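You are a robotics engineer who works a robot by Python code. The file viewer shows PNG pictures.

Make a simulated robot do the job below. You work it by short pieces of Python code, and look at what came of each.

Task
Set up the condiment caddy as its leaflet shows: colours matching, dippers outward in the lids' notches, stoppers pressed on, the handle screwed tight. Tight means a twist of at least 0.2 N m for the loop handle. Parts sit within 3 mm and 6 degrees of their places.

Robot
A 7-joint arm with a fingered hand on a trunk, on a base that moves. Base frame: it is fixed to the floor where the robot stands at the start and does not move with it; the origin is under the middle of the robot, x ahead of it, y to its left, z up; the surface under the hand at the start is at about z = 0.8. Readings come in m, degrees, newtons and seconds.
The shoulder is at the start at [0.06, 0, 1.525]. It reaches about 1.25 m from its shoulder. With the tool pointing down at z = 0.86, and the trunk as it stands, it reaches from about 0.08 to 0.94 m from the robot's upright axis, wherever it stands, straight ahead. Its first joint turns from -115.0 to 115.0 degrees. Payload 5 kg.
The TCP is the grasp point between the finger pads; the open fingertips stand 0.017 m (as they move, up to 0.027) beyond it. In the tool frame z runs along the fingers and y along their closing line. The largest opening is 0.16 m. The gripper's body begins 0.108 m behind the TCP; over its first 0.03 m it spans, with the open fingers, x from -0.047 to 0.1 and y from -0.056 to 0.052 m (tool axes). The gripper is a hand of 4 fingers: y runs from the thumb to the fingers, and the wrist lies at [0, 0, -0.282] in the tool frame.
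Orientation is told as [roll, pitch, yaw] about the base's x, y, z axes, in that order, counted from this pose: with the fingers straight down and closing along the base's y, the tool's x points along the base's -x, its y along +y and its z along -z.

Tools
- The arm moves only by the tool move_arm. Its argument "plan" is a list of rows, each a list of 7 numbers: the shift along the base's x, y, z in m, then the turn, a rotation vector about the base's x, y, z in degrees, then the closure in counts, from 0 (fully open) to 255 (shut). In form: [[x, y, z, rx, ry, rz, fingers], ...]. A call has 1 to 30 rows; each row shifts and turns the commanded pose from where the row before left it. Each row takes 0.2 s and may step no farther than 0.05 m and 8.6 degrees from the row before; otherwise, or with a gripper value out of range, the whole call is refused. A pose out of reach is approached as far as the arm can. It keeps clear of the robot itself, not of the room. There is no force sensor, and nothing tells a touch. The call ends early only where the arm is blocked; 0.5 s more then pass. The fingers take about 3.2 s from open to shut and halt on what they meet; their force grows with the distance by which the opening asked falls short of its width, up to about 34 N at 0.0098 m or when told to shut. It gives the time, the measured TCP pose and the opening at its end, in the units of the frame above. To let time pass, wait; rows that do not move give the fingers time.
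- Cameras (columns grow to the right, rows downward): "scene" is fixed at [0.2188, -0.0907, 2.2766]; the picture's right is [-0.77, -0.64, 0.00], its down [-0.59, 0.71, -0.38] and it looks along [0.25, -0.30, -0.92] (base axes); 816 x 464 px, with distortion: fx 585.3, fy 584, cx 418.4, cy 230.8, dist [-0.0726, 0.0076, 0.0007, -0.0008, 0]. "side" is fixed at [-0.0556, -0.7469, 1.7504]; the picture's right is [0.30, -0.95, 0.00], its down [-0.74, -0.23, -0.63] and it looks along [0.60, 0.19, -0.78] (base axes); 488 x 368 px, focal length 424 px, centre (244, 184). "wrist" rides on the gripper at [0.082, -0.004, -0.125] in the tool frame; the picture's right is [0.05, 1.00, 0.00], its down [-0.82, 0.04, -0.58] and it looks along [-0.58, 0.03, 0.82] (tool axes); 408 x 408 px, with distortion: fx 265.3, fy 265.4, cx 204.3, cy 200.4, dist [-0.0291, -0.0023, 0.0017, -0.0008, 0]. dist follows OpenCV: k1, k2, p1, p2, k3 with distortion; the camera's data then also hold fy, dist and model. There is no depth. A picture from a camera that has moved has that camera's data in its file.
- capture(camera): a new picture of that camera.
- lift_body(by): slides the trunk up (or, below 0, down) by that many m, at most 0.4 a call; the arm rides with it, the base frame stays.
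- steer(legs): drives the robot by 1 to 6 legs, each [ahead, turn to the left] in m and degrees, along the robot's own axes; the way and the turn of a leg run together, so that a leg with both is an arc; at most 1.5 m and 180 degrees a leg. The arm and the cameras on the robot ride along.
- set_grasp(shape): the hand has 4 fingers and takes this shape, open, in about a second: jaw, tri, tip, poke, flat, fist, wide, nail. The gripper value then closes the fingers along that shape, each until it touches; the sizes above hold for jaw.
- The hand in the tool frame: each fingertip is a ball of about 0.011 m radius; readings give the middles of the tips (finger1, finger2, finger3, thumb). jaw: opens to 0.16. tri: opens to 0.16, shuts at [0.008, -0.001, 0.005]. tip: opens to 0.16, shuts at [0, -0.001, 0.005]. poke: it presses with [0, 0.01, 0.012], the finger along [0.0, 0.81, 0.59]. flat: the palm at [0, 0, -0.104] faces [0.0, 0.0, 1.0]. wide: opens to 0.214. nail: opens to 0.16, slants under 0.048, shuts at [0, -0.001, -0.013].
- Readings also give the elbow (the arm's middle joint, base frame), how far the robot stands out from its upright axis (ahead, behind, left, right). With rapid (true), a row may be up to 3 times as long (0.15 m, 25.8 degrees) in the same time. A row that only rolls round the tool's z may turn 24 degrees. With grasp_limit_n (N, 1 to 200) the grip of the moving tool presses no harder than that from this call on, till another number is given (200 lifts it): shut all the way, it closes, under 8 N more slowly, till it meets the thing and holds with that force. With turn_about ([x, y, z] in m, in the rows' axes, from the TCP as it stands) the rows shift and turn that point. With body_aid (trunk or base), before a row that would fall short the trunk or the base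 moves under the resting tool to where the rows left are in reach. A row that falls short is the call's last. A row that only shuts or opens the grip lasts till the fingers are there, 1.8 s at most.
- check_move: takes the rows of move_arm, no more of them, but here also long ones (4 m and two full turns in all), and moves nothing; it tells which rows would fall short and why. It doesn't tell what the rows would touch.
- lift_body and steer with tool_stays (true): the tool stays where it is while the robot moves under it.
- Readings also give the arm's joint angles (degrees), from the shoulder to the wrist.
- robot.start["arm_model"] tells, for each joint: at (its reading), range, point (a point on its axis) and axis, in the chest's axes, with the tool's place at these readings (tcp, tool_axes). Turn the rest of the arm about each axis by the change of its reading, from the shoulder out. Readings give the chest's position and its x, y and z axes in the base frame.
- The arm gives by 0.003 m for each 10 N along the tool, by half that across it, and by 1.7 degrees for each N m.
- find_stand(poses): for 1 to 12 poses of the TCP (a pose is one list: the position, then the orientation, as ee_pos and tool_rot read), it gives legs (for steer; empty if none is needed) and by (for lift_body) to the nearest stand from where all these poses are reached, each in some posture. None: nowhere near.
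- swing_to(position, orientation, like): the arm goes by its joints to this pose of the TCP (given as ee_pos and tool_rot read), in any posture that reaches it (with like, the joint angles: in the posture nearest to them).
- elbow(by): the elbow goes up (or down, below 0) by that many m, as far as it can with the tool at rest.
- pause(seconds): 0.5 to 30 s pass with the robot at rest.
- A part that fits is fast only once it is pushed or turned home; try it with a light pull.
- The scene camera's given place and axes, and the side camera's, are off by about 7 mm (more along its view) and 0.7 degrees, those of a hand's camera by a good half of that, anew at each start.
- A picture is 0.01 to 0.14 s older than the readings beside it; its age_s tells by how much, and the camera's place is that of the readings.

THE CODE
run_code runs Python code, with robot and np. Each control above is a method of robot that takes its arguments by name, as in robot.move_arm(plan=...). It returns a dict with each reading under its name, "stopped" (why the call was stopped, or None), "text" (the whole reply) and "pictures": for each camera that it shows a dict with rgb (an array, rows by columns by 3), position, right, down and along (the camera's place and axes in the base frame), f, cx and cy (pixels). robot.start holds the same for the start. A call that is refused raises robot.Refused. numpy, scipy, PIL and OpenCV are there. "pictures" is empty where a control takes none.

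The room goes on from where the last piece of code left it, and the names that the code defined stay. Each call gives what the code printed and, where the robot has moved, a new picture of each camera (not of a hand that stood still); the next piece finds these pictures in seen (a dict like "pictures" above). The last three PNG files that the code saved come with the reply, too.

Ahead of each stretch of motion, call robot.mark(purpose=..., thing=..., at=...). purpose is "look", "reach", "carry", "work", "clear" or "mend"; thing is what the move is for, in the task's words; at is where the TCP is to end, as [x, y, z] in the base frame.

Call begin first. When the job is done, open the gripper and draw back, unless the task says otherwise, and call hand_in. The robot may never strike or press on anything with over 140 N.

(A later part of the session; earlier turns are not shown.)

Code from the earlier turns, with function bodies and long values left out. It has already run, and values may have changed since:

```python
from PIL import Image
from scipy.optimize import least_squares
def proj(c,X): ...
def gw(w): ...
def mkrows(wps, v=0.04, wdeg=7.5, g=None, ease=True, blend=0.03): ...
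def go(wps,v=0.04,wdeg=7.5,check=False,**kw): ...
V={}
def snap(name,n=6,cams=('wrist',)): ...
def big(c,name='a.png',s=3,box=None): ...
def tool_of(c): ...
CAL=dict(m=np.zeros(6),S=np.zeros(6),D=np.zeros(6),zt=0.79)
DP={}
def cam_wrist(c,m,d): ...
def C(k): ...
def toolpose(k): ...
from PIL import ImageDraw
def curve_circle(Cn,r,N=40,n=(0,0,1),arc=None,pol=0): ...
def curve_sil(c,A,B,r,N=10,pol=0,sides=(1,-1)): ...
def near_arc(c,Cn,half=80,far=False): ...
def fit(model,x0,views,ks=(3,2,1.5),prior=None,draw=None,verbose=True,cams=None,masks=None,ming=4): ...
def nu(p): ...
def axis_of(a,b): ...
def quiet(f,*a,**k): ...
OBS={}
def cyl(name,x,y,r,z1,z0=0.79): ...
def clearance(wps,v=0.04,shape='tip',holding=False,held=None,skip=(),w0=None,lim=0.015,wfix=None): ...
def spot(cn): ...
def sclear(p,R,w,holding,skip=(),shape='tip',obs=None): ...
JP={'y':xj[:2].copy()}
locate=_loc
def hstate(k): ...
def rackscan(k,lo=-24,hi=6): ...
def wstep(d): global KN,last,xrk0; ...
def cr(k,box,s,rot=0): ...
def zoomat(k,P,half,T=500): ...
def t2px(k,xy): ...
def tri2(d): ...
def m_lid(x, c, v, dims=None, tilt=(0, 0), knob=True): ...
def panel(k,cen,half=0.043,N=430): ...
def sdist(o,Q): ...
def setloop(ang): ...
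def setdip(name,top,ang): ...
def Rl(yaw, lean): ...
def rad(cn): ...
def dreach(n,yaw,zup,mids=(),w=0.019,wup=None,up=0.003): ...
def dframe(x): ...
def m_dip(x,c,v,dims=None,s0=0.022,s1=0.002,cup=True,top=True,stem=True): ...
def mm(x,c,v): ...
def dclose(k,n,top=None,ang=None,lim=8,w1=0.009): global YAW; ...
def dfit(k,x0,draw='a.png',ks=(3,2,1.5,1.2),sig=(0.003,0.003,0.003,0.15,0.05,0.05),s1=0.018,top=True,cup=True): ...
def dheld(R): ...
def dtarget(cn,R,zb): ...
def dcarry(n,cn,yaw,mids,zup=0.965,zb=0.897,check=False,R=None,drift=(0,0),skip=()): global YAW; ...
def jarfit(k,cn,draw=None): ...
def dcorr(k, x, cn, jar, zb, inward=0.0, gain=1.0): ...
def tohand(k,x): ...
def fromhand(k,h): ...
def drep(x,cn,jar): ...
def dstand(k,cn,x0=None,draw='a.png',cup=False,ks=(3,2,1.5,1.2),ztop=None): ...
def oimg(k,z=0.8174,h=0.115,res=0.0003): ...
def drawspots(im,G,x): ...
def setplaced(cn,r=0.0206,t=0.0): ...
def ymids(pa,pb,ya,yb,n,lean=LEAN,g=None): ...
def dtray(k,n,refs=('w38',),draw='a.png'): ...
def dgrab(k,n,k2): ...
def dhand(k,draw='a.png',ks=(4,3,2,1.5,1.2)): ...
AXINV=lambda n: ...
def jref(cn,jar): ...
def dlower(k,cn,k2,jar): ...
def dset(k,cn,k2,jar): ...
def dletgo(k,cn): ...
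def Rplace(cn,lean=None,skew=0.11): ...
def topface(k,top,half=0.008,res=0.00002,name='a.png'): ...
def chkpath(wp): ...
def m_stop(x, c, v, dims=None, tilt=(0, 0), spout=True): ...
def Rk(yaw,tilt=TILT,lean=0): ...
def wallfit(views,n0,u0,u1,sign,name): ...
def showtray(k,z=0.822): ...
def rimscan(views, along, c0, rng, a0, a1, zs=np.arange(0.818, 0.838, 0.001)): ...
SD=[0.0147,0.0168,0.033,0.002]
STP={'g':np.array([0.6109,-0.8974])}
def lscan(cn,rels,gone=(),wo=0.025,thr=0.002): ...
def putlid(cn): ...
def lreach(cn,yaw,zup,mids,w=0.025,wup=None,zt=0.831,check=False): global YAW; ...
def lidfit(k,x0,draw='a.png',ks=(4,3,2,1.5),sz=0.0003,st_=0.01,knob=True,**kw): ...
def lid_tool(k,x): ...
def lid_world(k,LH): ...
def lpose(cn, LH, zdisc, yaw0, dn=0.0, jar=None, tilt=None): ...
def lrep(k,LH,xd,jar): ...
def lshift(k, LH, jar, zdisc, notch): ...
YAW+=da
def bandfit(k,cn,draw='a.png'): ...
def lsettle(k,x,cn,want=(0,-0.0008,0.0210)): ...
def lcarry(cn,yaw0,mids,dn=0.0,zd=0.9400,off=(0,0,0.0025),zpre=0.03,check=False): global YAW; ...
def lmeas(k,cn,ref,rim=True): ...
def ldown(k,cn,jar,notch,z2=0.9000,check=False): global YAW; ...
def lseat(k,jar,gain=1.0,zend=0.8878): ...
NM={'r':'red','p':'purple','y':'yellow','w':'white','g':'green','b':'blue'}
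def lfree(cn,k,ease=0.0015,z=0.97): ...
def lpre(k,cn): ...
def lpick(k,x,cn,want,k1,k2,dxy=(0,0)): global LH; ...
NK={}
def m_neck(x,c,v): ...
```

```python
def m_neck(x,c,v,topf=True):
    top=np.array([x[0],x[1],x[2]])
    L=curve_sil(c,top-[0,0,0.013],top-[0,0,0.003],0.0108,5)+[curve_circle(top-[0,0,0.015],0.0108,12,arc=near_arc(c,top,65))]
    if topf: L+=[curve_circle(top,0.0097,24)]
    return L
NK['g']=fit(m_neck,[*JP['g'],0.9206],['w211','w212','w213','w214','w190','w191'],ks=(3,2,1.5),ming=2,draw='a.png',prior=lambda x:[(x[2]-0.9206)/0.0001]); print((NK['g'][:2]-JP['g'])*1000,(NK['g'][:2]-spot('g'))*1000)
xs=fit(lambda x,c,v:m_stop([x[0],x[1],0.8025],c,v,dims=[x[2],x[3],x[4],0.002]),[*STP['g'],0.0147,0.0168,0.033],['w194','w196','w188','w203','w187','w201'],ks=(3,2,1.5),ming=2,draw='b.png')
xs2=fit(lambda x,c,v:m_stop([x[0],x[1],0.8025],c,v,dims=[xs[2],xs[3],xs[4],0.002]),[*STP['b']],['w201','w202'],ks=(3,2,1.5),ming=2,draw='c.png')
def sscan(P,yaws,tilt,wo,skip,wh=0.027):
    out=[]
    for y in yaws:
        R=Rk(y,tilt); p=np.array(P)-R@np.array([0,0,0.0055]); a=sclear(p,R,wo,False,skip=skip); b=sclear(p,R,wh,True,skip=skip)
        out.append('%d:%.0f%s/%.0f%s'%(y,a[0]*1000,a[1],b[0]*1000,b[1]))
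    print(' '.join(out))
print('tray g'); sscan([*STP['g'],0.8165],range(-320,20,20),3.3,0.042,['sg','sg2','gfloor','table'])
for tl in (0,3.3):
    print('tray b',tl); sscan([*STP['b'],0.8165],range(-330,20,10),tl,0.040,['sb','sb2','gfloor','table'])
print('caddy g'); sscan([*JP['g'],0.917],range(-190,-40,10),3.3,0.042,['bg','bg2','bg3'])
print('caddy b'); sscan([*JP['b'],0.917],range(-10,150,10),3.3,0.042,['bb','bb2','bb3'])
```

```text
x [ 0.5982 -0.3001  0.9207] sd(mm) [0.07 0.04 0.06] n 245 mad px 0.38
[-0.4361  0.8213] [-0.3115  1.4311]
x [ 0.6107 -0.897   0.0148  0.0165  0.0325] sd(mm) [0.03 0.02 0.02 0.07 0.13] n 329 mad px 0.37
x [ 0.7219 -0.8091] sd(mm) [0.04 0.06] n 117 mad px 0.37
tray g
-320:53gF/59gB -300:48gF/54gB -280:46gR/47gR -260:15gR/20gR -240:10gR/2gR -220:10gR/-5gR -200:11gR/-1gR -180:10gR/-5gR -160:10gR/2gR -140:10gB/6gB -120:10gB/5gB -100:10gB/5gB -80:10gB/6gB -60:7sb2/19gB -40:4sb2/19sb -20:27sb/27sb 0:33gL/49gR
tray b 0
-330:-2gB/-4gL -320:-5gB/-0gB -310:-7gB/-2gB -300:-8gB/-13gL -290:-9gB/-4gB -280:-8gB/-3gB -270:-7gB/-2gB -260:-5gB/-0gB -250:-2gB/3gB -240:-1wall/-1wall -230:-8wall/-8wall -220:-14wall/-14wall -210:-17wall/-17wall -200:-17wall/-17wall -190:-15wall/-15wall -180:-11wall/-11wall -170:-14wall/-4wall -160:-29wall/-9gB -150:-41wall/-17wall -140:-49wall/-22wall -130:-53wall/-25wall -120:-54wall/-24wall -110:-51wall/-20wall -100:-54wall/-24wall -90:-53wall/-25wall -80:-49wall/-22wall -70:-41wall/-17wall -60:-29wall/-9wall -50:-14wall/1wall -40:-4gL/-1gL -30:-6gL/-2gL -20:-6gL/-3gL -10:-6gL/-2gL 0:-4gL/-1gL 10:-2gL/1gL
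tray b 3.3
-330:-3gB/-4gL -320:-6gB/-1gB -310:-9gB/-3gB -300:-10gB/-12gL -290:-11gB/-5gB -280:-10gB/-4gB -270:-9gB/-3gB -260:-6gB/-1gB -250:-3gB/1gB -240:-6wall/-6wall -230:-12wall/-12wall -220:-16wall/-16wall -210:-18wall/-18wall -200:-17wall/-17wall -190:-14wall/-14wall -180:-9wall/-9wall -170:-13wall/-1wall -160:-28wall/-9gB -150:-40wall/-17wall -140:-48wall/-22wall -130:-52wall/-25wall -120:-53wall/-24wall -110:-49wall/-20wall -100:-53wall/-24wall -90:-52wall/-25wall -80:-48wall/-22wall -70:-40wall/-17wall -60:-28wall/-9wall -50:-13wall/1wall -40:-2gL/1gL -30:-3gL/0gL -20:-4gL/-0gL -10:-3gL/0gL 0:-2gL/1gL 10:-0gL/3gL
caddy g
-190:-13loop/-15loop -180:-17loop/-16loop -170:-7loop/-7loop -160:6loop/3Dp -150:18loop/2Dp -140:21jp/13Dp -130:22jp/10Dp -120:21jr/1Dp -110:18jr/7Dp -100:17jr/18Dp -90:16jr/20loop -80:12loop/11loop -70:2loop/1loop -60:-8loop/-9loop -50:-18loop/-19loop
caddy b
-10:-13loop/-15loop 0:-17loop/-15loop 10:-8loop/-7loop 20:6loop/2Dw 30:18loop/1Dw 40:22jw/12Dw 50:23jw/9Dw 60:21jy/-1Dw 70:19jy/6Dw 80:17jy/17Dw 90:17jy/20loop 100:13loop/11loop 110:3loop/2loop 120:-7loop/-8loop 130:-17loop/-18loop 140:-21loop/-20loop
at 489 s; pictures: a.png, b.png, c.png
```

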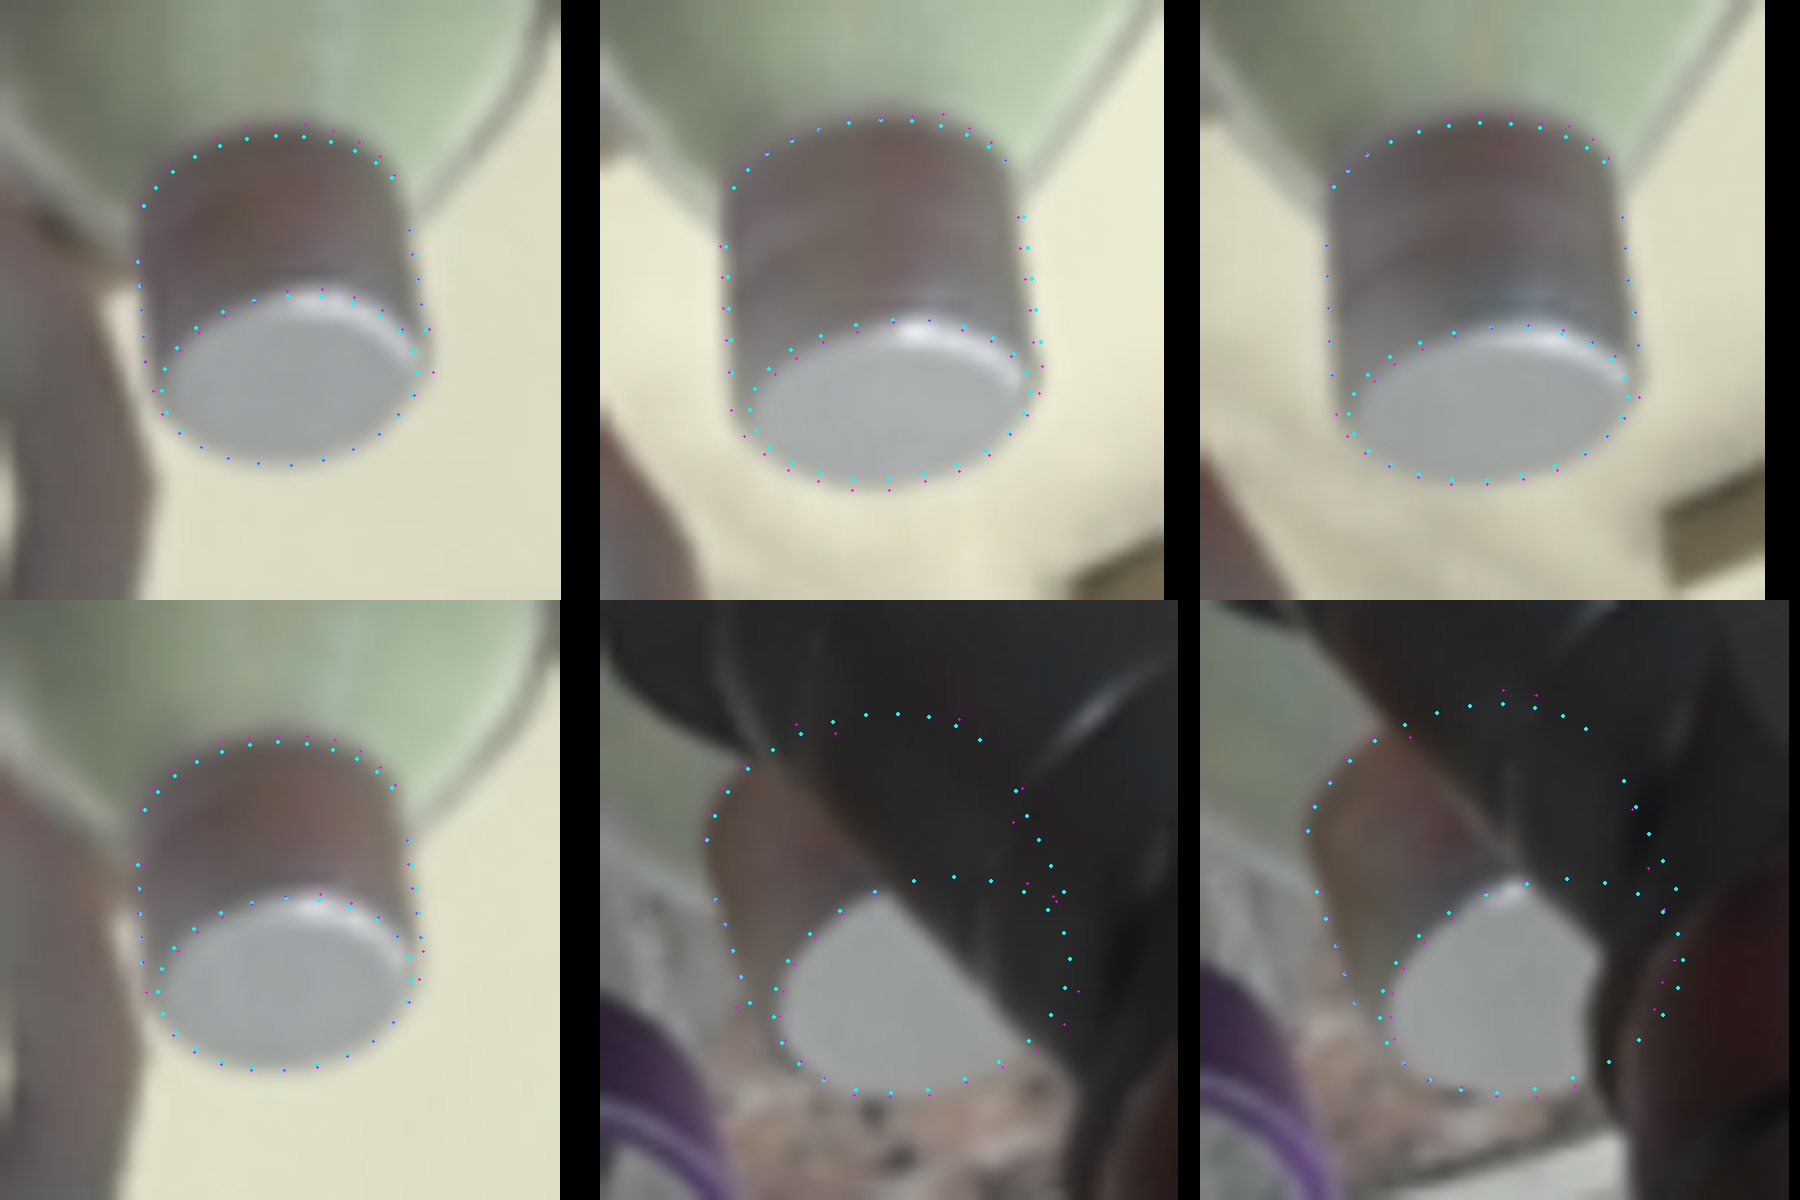

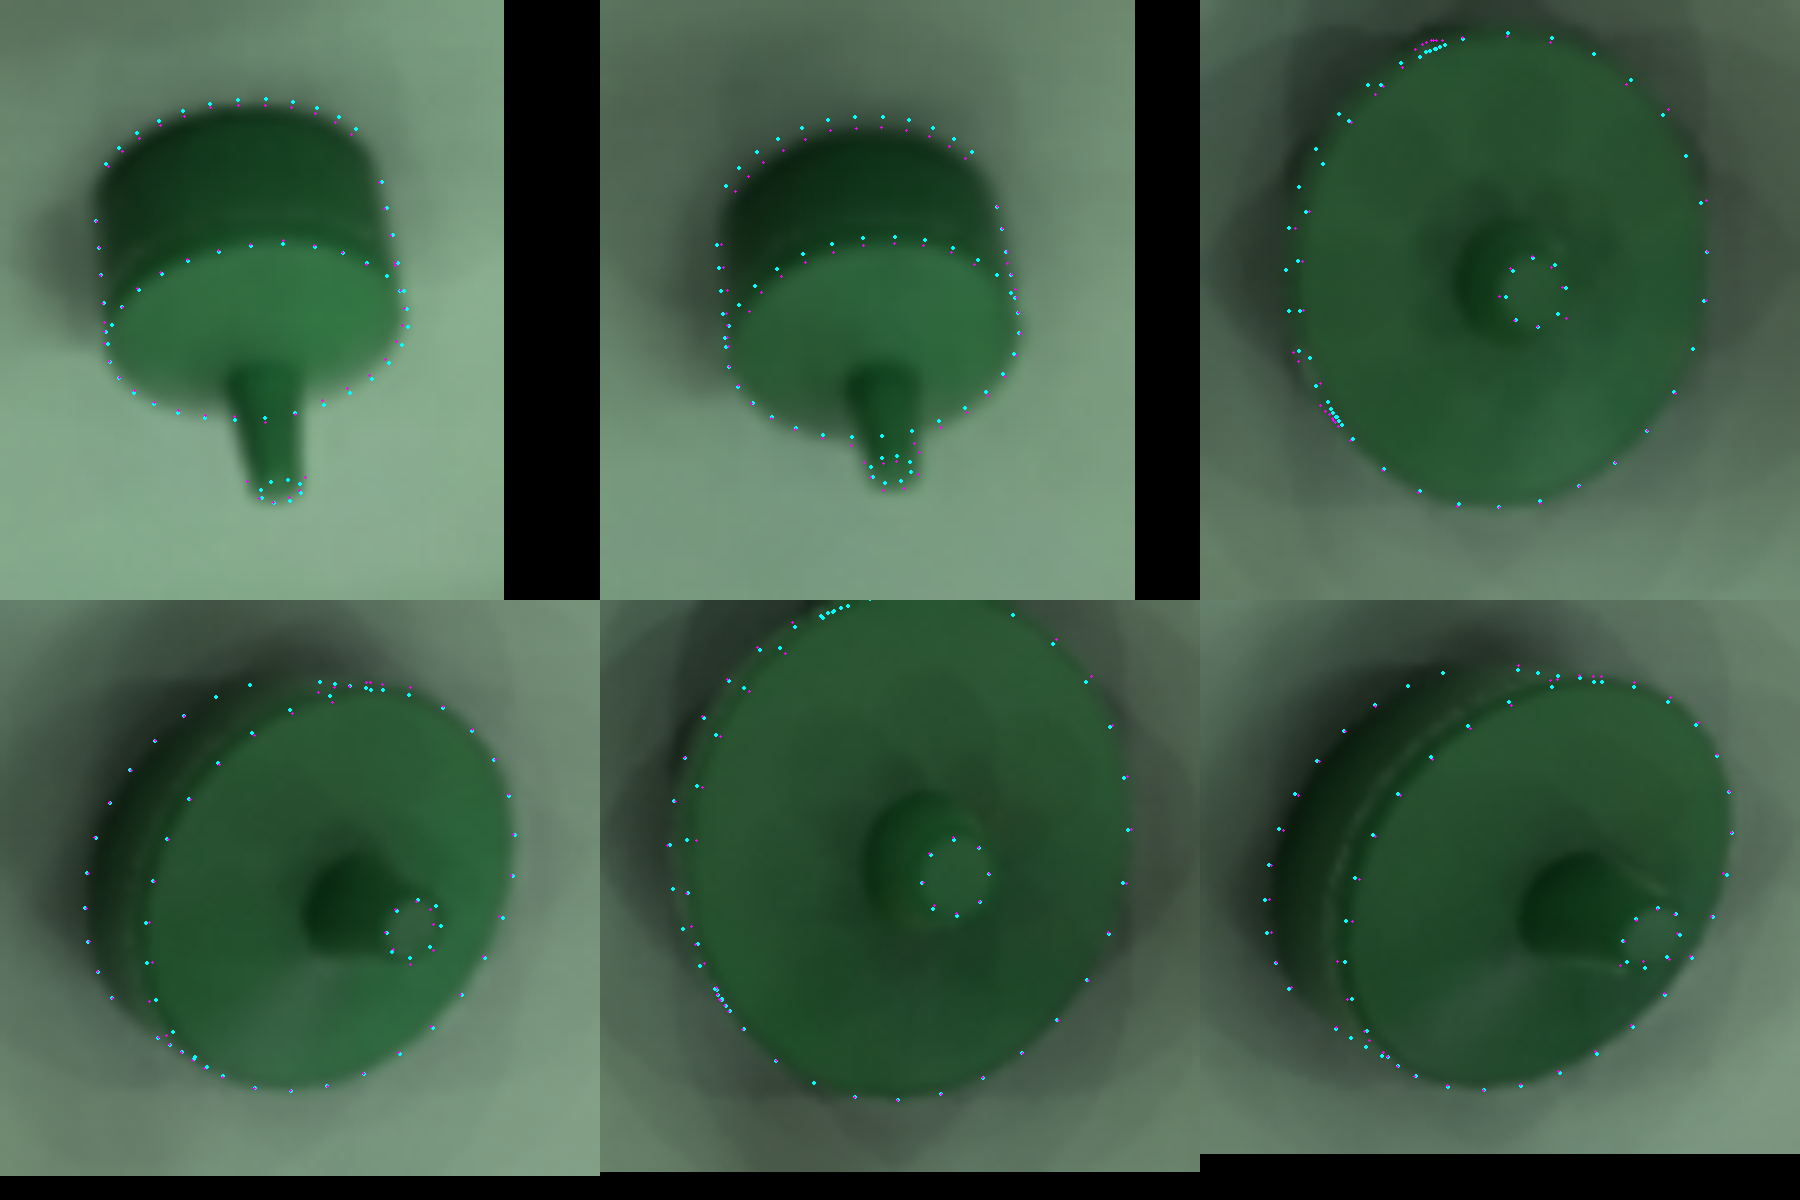

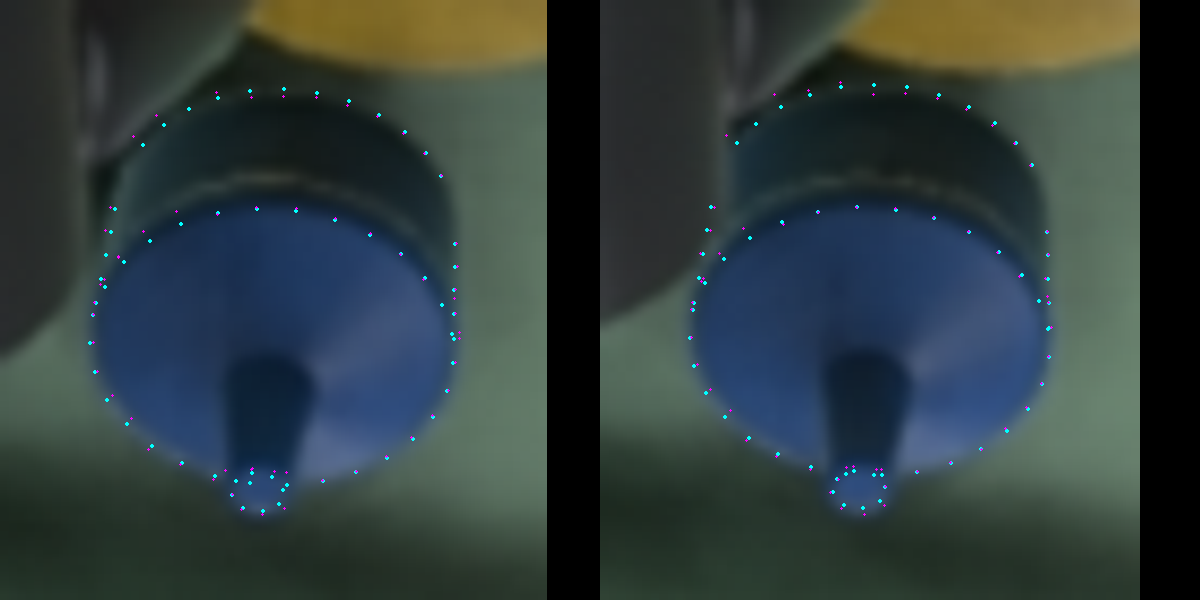

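```python
print({k:OBS[k] for k in ('gB','gL','gF','gR','gfloor','leaflet')})
STP['g']=np.array(xs[:2]); STP['b']=np.array(xs2[:2]); SD=[0.0148,0.0165,0.0328,0.002]
res=[]
for y in range(-330,40,5):
    for tl in (-12,-8,-4,0,4,8,12,16):
        for ln in (-15,-8,0,8,15):
            R=Rk(y,tl,ln); mid=np.array([0,0,0.0052])
            # lowest ball 1 mm over the floor
            zb=min((R@(np.array([0,-0.030,0.004])-mid))[2]-0.0123,(R@(np.array([0,0.028,0.0062])-mid))[2]-0.0102)
            z=max(0.8165,0.8035-zb); p=np.r_[STP['b'],z]-R@mid
            hi=max((R@(np.array([0,-0.027,0.004])-mid))[2],(R@(np.array([0,0.025,0.0062])-mid))[2])+z
            sk=['sb','sb2','gfloor','table','sg','sg2']
            a=sclear(p,R,0.037,False,skip=sk); 
            if a[0]>0.001:
                b=sclear(p,R,0.027,True,skip=sk); res.append((round(a[0]*1000,1),a[1],round(b[0]*1000,1),b[1],y,tl,ln,round(z,4),round(hi,4)))
res.sort(key=lambda r:-min(r[0],r[2]+2))
for r in res[:40]: print(r)
```

```text
{'gB': ('box', 0.994, 1.0, -0.75, -0.465, 0.79, 0.824), 'gL': ('box', 0.695, 1.0, -0.47, -0.464, 0.79, 0.824), 'gF': ('box', 0.694, 0.6995, -0.745, -0.464, 0.79, 0.824), 'gR': ('box', 0.695, 1.0, -0.75, -0.738, 0.79, 0.824), 'gfloor': ('box', 0.695, 1.0, -0.745, -0.465, 0.79, 0.8035), 'leaflet': ('leaf',)}
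(np.float64(9.4), 'gB', np.float64(11.9), 'gB', 5, 16, 15, np.float64(0.8227), np.float64(0.8284))
(np.float64(8.8), 'gB', np.float64(11.2), 'gB', 5, 16, 8, np.float64(0.8228), np.float64(0.8287))
(np.float64(8.6), 'gL', np.float64(11.7), 'gL', 0, 16, 15, np.float64(0.8227), np.float64(0.8284))
(np.float64(8.5), 'gL', np.float64(11.5), 'gL', 0, 16, 8, np.float64(0.8228), np.float64(0.8287))
(np.float64(7.8), 'gL', np.float64(11.0), 'gL', -240, -12, -8, np.float64(0.8204), np.float64(0.8272))
(np.float64(7.8), 'gL', np.float64(10.9), 'gL', -5, 16, 15, np.float64(0.8227), np.float64(0.8284))
(np.float64(7.7), 'gL', np.float64(10.8), 'gL', -5, 16, 8, np.float64(0.8228), np.float64(0.8287))
(np.float64(7.6), 'gB', np.float64(10.5), 'gB', -240, -12, 0, np.float64(0.8205), np.float64(0.8273))
(np.float64(7.5), 'gL', np.float64(10.2), 'gL', -45, 16, 15, np.float64(0.8227), np.float64(0.8284))
(np.float64(7.5), 'gL', np.float64(10.6), 'gL', -40, 16, 8, np.float64(0.8228), np.float64(0.8287))
(np.float64(7.5), 'gL', np.float64(10.5), 'gL', -35, 16, 0, np.float64(0.8229), np.float64(0.8288))
(np.float64(7.5), 'gB', np.float64(5.5), 'gL', 10, 12, 15, np.float64(0.8207), np.float64(0.8248))
(np.float64(7.3), 'wall', np.float64(11.1), 'gL', -40, 16, 0, np.float64(0.8229), np.float64(0.8288))
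(np.float64(7.2), 'gL', np.float64(10.3), 'gL', -10, 16, 8, np.float64(0.8228), np.float64(0.8287))
(np.float64(7.1), 'gL', np.float64(10.3), 'gL', -10, 16, 15, np.float64(0.8227), np.float64(0.8284))
(np.float64(7.1), 'gL', np.float64(10.0), 'gL', 5, 12, 15, np.float64(0.8207), np.float64(0.8248))
(np.float64(7.0), 'gB', np.float64(10.0), 'gB', -245, -12, -15, np.float64(0.8203), np.float64(0.8268))
(np.float64(7.0), 'gL', np.float64(10.1), 'gL', -35, 16, 8, np.float64(0.8228), np.float64(0.8287))
(np.float64(7.0), 'gL', np.float64(10.1), 'gL', -30, 16, 0, np.float64(0.8229), np.float64(0.8288))
(np.float64(7.0), 'gL', np.float64(8.8), 'wall', -10, 16, 0, np.float64(0.8229), np.float64(0.8288))
(np.float64(6.9), 'gL', np.float64(10.7), 'gL', -235, -12, 0, np.float64(0.8205), np.float64(0.8273))
(np.float64(6.9), 'gL', np.float64(9.8), 'gL', -40, 16, 15, np.float64(0.8227), np.float64(0.8284))
(np.float64(6.8), 'gL', np.float64(9.9), 'gL', -240, -12, -15, np.float64(0.8203), np.float64(0.8268))
(np.float64(6.8), 'gL', np.float64(9.9), 'gL', -25, 16, 0, np.float64(0.8229), np.float64(0.8288))
(np.float64(6.8), 'gL', np.float64(9.9), 'gL', -15, 16, 0, np.float64(0.8229), np.float64(0.8288))
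(np.float64(6.8), 'gL', np.float64(9.9), 'gL', -15, 16, 8, np.float64(0.8228), np.float64(0.8287))
(np.float64(6.8), 'gL', np.float64(9.6), 'gL', 5, 12, 8, np.float64(0.8208), np.float64(0.825))
(np.float64(6.7), 'gL', np.float64(9.8), 'gL', -30, 16, 8, np.float64(0.8228), np.float64(0.8287))
(np.float64(6.7), 'gL', np.float64(9.8), 'gL', -20, 16, 0, np.float64(0.8229), np.float64(0.8288))
(np.float64(6.6), 'gL', np.float64(9.7), 'gL', -20, 16, 8, np.float64(0.8228), np.float64(0.8287))
(np.float64(6.6), 'gL', np.float64(9.8), 'gL', -15, 16, 15, np.float64(0.8227), np.float64(0.8284))
(np.float64(6.6), 'gB', np.float64(8.7), 'gL', 10, 12, 8, np.float64(0.8208), np.float64(0.825))
(np.float64(6.5), 'gL', np.float64(9.7), 'gL', -25, 16, 8, np.float64(0.8228), np.float64(0.8287))
(np.float64(6.4), 'gB', np.float64(9.5), 'gB', -245, -12, -8, np.float64(0.8204), np.float64(0.8272))
(np.float64(6.4), 'gL', np.float64(9.5), 'gL', -35, 16, 15, np.float64(0.8227), np.float64(0.8284))
(np.float64(6.4), 'gB', np.float64(9.3), 'gB', 10, 16, 15, np.float64(0.8227), np.float64(0.8284))
(np.float64(6.3), 'gB', np.float64(9.1), 'gB', -240, -8, 0, np.float64(0.8186), np.float64(0.8235))
(np.float64(6.3), 'gL', np.float64(9.8), 'gL', -235, -12, -8, np.float64(0.8204), np.float64(0.8272))
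(np.float64(6.3), 'gL', np.float64(9.5), 'gL', -20, 16, 15, np.float64(0.8227), np.float64(0.8284))
(np.float64(6.2), 'gL', np.float64(9.3), 'gL', -30, 16, 15, np.float64(0.8227), np.float64(0.8284))
at 489 s; pictures: none, as the robot has not moved
```

```python
res=[]
for y in list(range(-330,-220,5))+list(range(-60,45,5)):
    for tl in (-2,0,2,3.3,5,6.5):
        for ln in (-20,-10,0,10,20):
            R=Rk(y,tl,ln); mid=np.array([0,0,0.0052])
            dz=[(R@(np.array([0,-0.027,0.004])-mid))[2],(R@(np.array([0,0.025,0.0064])-mid))[2]]
            z=0.8178-max(dz); p=np.r_[STP['b'],z]-R@mid
            if min(z+dz[0]-0.0123,z+dz[1]-0.0102)<0.8030: continue
            sk=['sb','sb2','gfloor','table','sg','sg2']
            a=sclear(p,R,0.037,False,skip=sk); b=sclear(p,R,0.027,True,skip=sk); res.append((round(float(a[0])*1000,1),a[1],round(float(b[0])*1000,1),b[1],y,tl,ln,round(float(z),4)))
res.sort(key=lambda r:-min(r[0],r[2]+2))
for r in res[:30]: print(r)
Image.fromarray(np.hstack([zoomat(k,np.r_[STP['b'],0.817],75,600) for k in ('w201','w188')])).save('a.png')
```

```text
(3.1, 'gB', 6.4, 'gB', -245, -2, -10, 0.8157)
(2.6, 'gB', 6.0, 'gB', -245, 0, -10, 0.8166)
(2.6, 'gL', 5.7, 'gL', -240, -2, -10, 0.8157)
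(2.4, 'wall', 2.4, 'wall', -240, -2, 0, 0.8157)
(2.3, 'gB', 5.9, 'gB', -250, -2, -20, 0.8158)
(2.3, 'gL', 2.8, 'gL', 10, 5, 10, 0.8168)
(2.8, 'gL', 0.3, 'gL', 15, 5, 0, 0.8168)
(2.2, 'gB', 5.6, 'gB', -245, 2, -10, 0.8175)
(2.1, 'gL', 5.3, 'gL', -240, 0, -10, 0.8166)
(1.9, 'gL', 4.7, 'gL', -245, -2, -20, 0.8158)
(1.7, 'gB', 5.3, 'gB', -250, 0, -20, 0.8167)
(1.7, 'gB', 5.2, 'gB', -245, 3.3, -10, 0.8176)
(1.7, 'gL', 4.9, 'gL', -240, 2, -10, 0.8175)
(1.7, 'gL', 2.7, 'gL', 10, 3.3, 10, 0.8176)
(1.6, 'gB', 4.9, 'gB', -245, -2, 0, 0.8157)
(1.6, 'gL', 4.5, 'gL', -245, 0, -20, 0.8167)
(2.3, 'gL', -0.4, 'gL', 15, 3.3, 0, 0.8176)
(1.4, 'gL', 4.2, 'gL', 5, 5, 20, 0.8169)
(1.4, 'gL', 3.9, 'gL', 10, 5, 0, 0.8168)
(1.3, 'gB', 4.1, 'wall', -245, 0, 0, 0.8166)
(1.3, 'gL', 4.2, 'gL', -245, 2, -20, 0.8176)
(1.1, 'gB', 4.6, 'gB', -250, -2, -10, 0.8157)
(1.1, 'gB', 4.8, 'gB', -250, 2, -20, 0.8176)
(1.1, 'gL', 4.4, 'gL', -240, 3.3, -10, 0.8176)
(1.1, 'gL', 4.5, 'gL', -235, -2, -10, 0.8157)
(1.0, 'gL', 2.2, 'gL', 10, 2, 10, 0.8175)
(2.4, 'gL', -1.0, 'gL', 10, 3.3, 20, 0.8176)
(1.6, 'gL', -1.0, 'gL', 15, 2, 0, 0.8175)
(0.9, 'gL', 3.6, 'gL', -245, 3.3, -20, 0.8176)
(0.9, 'gB', 4.2, 'gB', -245, 5, -10, 0.8168)
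(k, z, x0, x1, y0, y1, res, cam=None)
at 489 s; pictures: a.png
```

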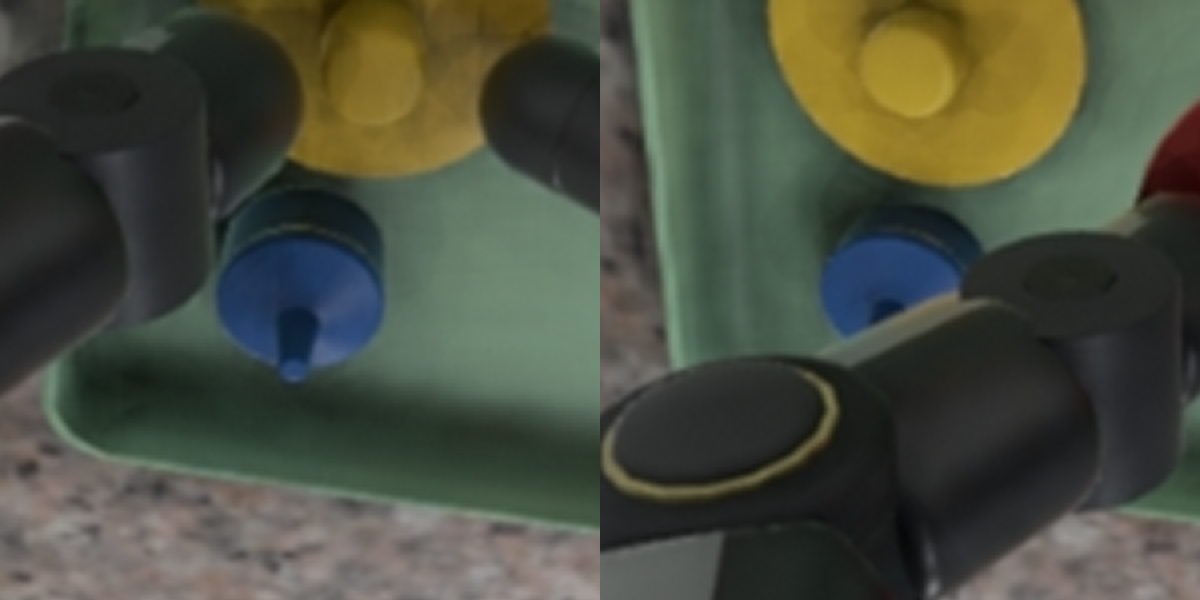

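```python
print(nu(np.array([[*STP['b'],0],[*STP['g'],0]])))
A_=nu(np.array([[1.,0,0],[0,1.,0]]))-nu(np.array([[0.,0,0]])); o_=nu(np.array([[0.,0,0]]))[0]
def unnu(n,u,z): return np.r_[np.linalg.solve(A_[:,:2].T,np.array([n,u])-o_[:2]),z]
tiles=[]
for k in ('w201','w203','w188','w185','w196','w194'):
    im=Image.fromarray(V[k]['rgb']).resize((1632,1632),Image.BICUBIC); dr=ImageDraw.Draw(im); c=C(k)
    for (n0,u0,n1,u1,z,col) in [(0.994,-0.62,0.994,-0.47,0.824,(255,0,0)),(1.0,-0.62,1.0,-0.464,0.824,(255,255,0)),(0.85,-0.47,0.994,-0.47,0.824,(255,0,0)),(0.85,-0.464,1.0,-0.464,0.824,(255,255,0)),(0.994,-0.62,0.994,-0.47,0.8025,(0,255,255)),(0.85,-0.47,0.994,-0.47,0.8025,(0,255,255))]:
        for uv in proj(c,np.array([unnu(n0+(n1-n0)*s,u0+(u1-u0)*s,z) for s in np.linspace(0,1,25)]))*4: dr.ellipse([uv[0]-2,uv[1]-2,uv[0]+2,uv[1]+2],fill=col)
    uv=proj(c,np.array([[*STP['b'],0.81]]))[0]*4; uv=np.clip(uv,400,1232)
    tiles.append(np.array(im.crop((uv[0]-400,uv[1]-400,uv[0]+400,uv[1]+400)).resize((800,800))))
Image.fromarray(np.vstack([np.hstack(tiles[:2]),np.hstack(tiles[2:4])])).save('a.png')
```

```text
[[ 0.9551 -0.5135]
 [ 0.8807 -0.6341]]
at 489 s; pictures: a.png
```

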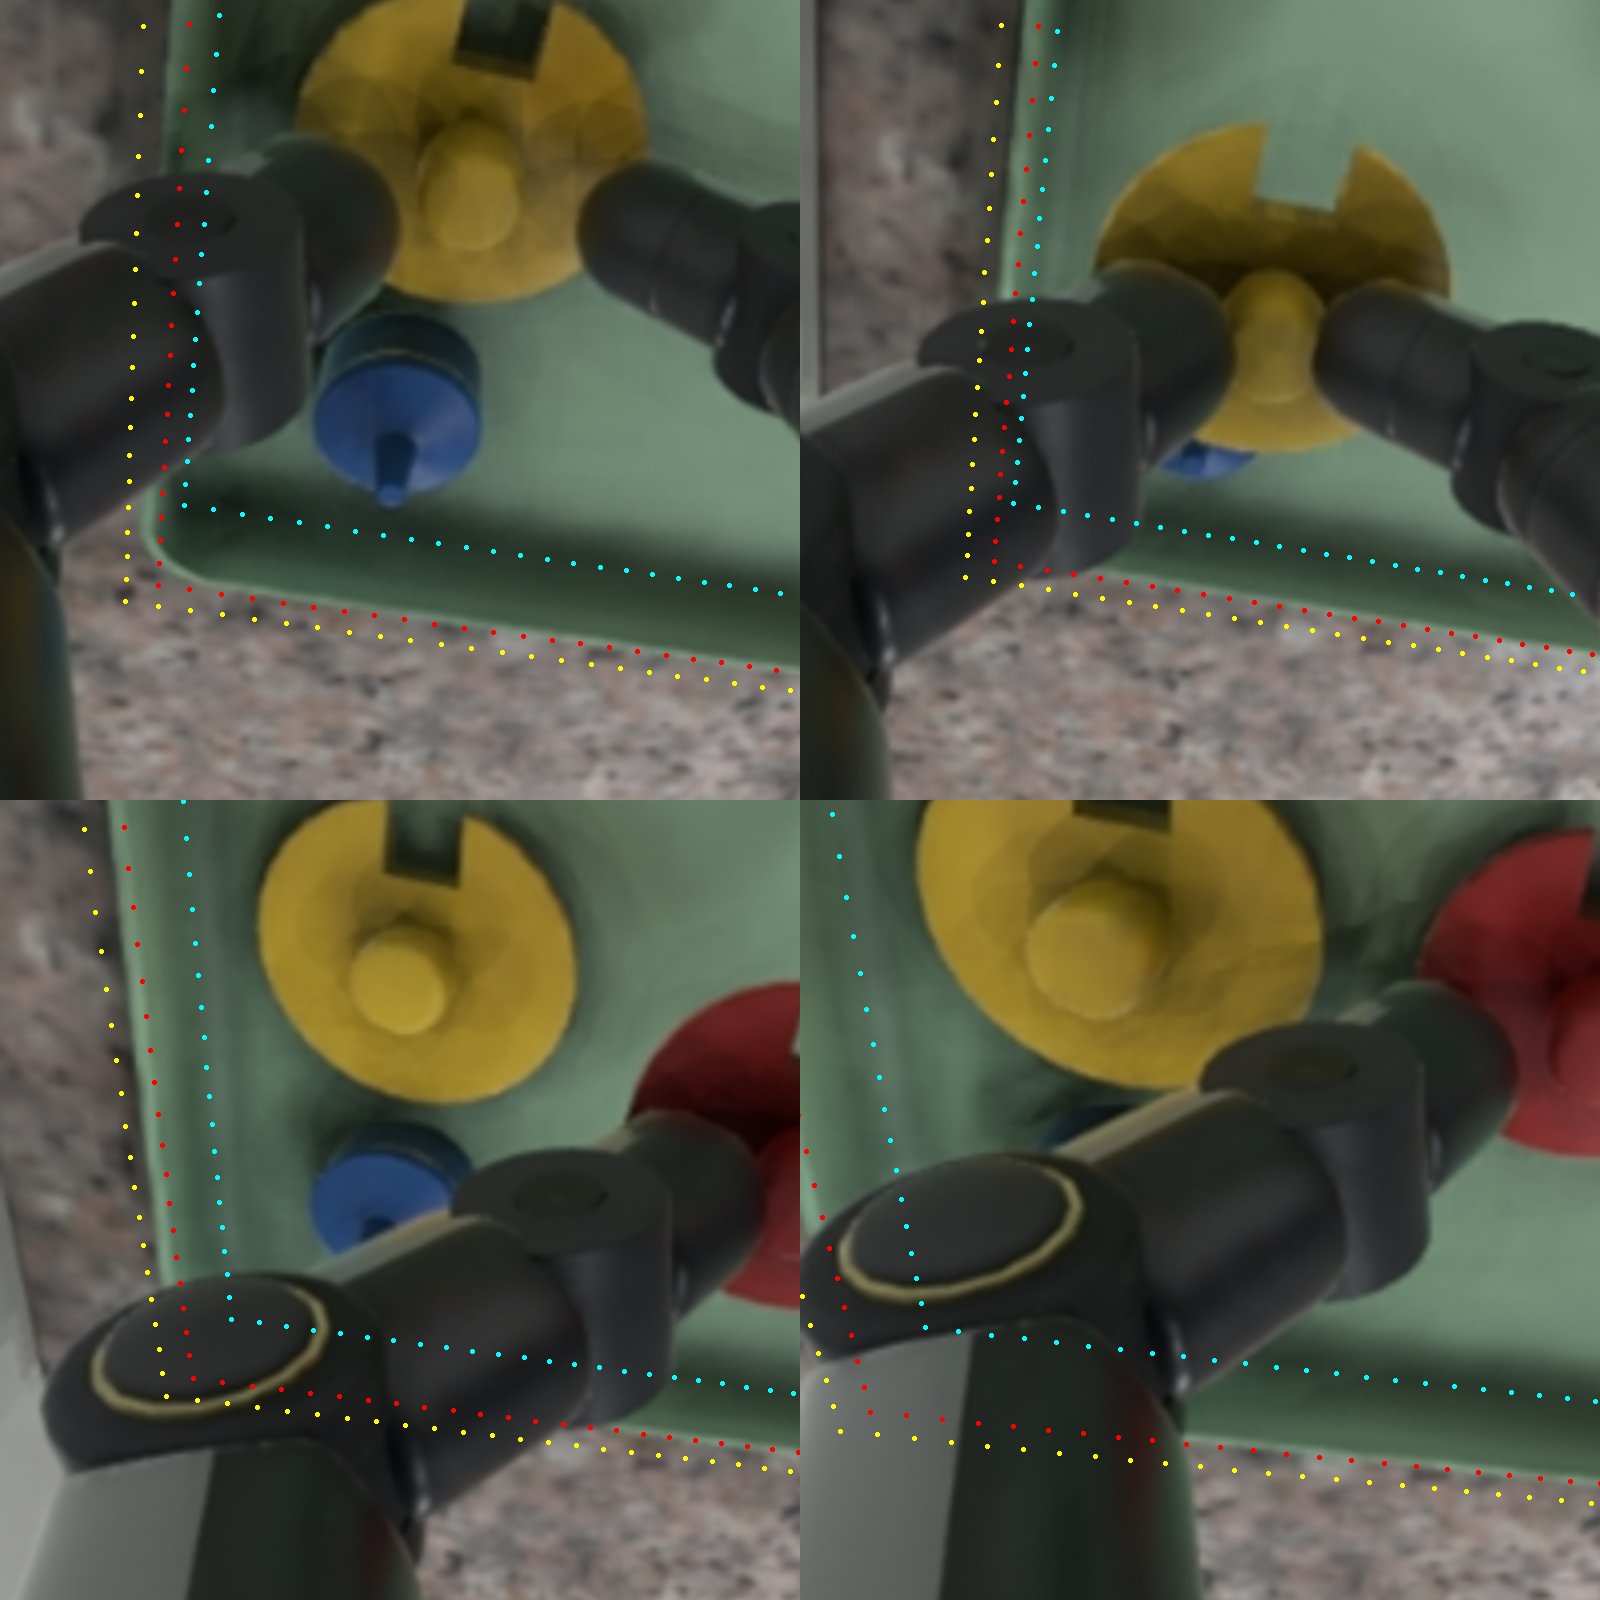

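```python
OBS['gB']=('box',0.992,0.998,-0.75,-0.467,0.79,0.824); OBS['gL']=('box',0.695,0.998,-0.474,-0.467,0.79,0.824)
for cn in 'gb': cyl('s'+cn,*STP[cn],0.0148,0.820); cyl('s'+cn+'2',*STP[cn],0.004,0.836)
MID=np.array([0,0,0.0052])
def sreach(cn,R,yaw,mids,w,zc,check=False,dxy=(0,0),cmin=0.003):
    global YAW
    tg=np.r_[STP[cn]+dxy,zc]-R@MID; d=np.r_[tg[:2]-mids[-1][0][:2],0]; d/=np.linalg.norm(d)
    wp=list(mids)+[(np.r_[tg[:2],0.895]-d*0.015,R,gw(w)),(tg+[0,0,0.03],None,None),(tg,None,None)]
    vv=[0.048]*(len(wp)-2)+[0.035,0.014]
    c=clearance(wp,vv); t=robot.check_move(plan=mkrows(wp,0.1,20,ease=False)[0][:30])['text'].split('\n')[0]; print(t)
    if check or c<cmin or 'every row' not in t: return False
    robot.mark(purpose='reach',thing=NM[cn]+' stopper',at=[float(t) for t in tg])
    go(wp,vv,wdeg=8.4); YAW=yaw; return True
def stopfit(k,x0,draw='a.png',ks=(3,2,1.5,1.2),sz=0.0003,st_=0.003,**kw):
    x0=np.r_[x0,0,0][:5]
    x=quiet(fit,lambda x,c,v:m_stop(x[:3],c,v,tilt=x[3:]),x0,k if isinstance(k,list) else [k],ks=ks,ming=2,draw=draw,prior=lambda x:[(x[2]-x0[2])/sz,(x[3]-x0[3])/st_,(x[4]-x0[4])/st_],**kw)
    print('  stopper foot',x[:3].round(4),'tilt',np.degrees(x[3:]).round(1)); return x
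def stop_tool(k,x):
    p,R=toolpose(k); return (x[:3]-p)@R, axis_of(*x[3:5])@R
def stop_world(k,SH):
    p,R=toolpose(k); n=R@SH[1]; return np.r_[p+R@SH[0],least_squares(lambda t:axis_of(*t)-n,[0,0]).x]
ok=sreach('g',Rk(0,2.3),0,[(np.array([0.487,-0.43,0.985]),Rk(24),gw(0.042)),(np.array([0.53,-0.62,0.985]),Rk(12),None),(np.array([0.59,-0.82,0.94]),Rk(2,2.3),None)],0.042,0.8205,dxy=(0,-0.002))
if ok:
    snap('w215'); locate('w215'); big(V['w215'],'b.png',2.5)
    xs=stopfit('w215',[*STP['g'],0.8025]); p,R=toolpose('w215'); print(p,((np.r_[xs[:2],0.8168]-p)@R*1000).round(1))
```

```text
rows 19 clear: {'table': (8.7, 18, [0.0, -0.033, 0.004]), 'gfloor': (4.4, 18, [0.0, -0.033, 0.004]), 'sg': (4.1, 18, [0.0, 0.031, 0.006]), 'sg2': (14.9, 17, [0.0, 0.031, 0.006])}
every row is in reach
t 493.6 stop None pos [0.6093, -0.8979, 0.8291] rot [2.3, 0.4, 0.0] w 0.0412 | cmd [ 0.6107 -0.8992  0.8257] [2.3 0.  0. ]
  tips [[0.0295, 0.1247, -0.0151], [0.0005, 0.0325, 0.0063], [-0.0296, 0.1224, -0.0123], [-0.0002, -0.0343, 0.0039]] J [-2.9, 69.4, -17.8, 79.6, 31.1, 37.7, -146.2] elb [0.4197, -0.6794, 1.4605]
no matches
  stopper foot [ 0.6106 -0.8961  0.8021] tilt [0. 0.]
[ 0.6104 -0.897   0.829 ] [-0.3  0.4 12.2]
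at 494 s; pictures: scene, wrist, side, b.png, a.png
```

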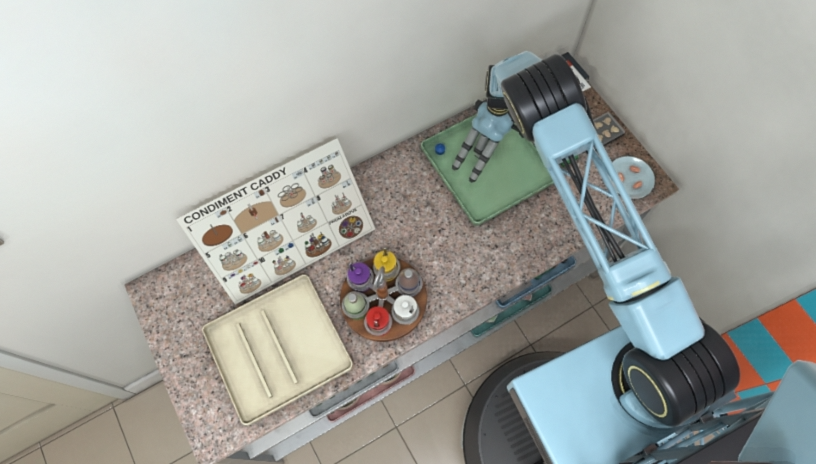

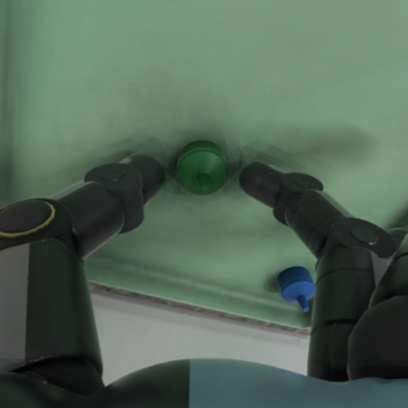

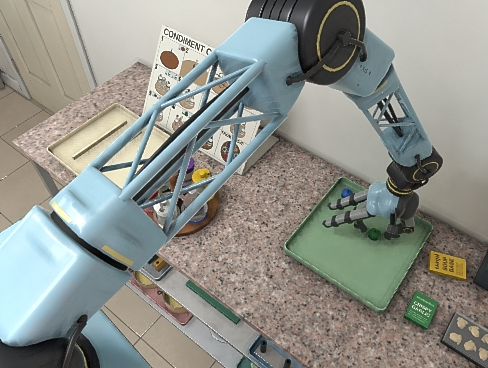

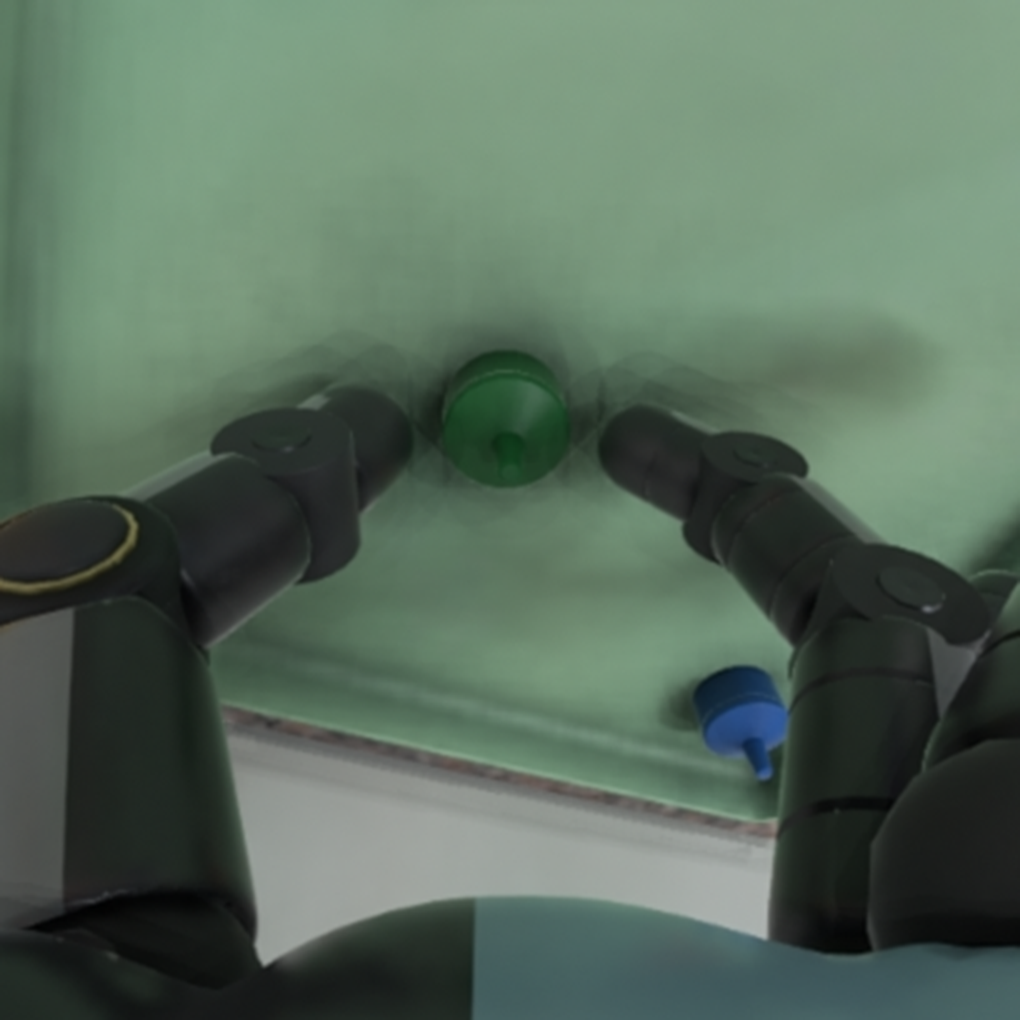

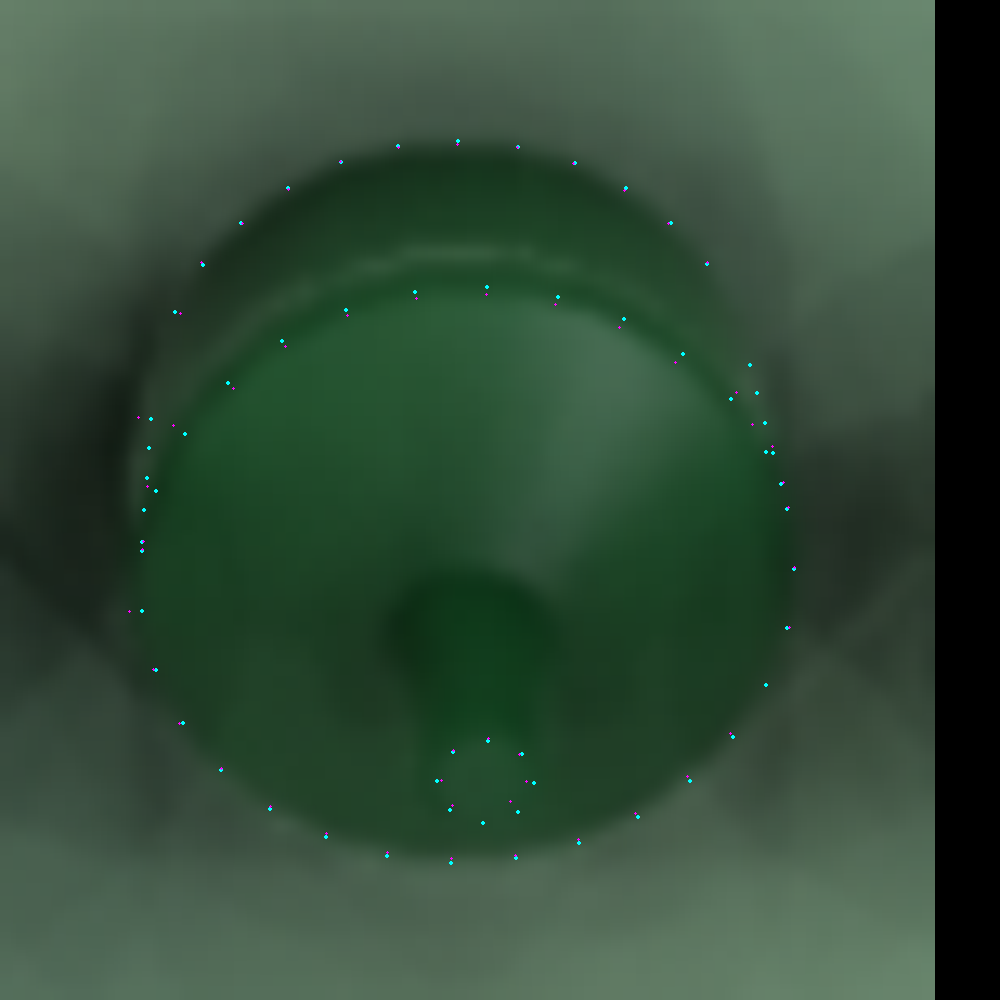

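```python
def locstop(k,cns='gb',draw=None):
    p0,R0=tool_of(V[k]); c0=cam_wrist(V[k],CAL['m'],np.zeros(6)); DP[k]=np.zeros(6)
    # move the scene instead of the camera: small shift only
    x=quiet(fit,lambda x,c,v:sum([m_stop(np.r_[STP[cn],0.8025]+x,c,v) for cn in cns],[]),[0,0,0],[k],ks=(3,2,1.5,1.2),ming=2,draw=draw,prior=lambda x:list(x/0.0015))
    DP[k]=np.r_[-x,0,0,0]; p,R=toolpose(k); print(k,'d',(-x*1000).round(1),'true-cmd',((p-V[k]['cp'])*1000).round(1))
locstop('w215',draw='a.png')
p,R=toolpose('w215'); print(p,((np.r_[STP['g'],0.8168]-p)@R*1000).round(1))
```

```text
w215 d [ 0.5 -1.  -0.7] true-cmd [0.2 1.3 2.6]
[ 0.6109 -0.898   0.8283] [ 0.1  0.5 11.5]
at 494 s; pictures: a.png
```

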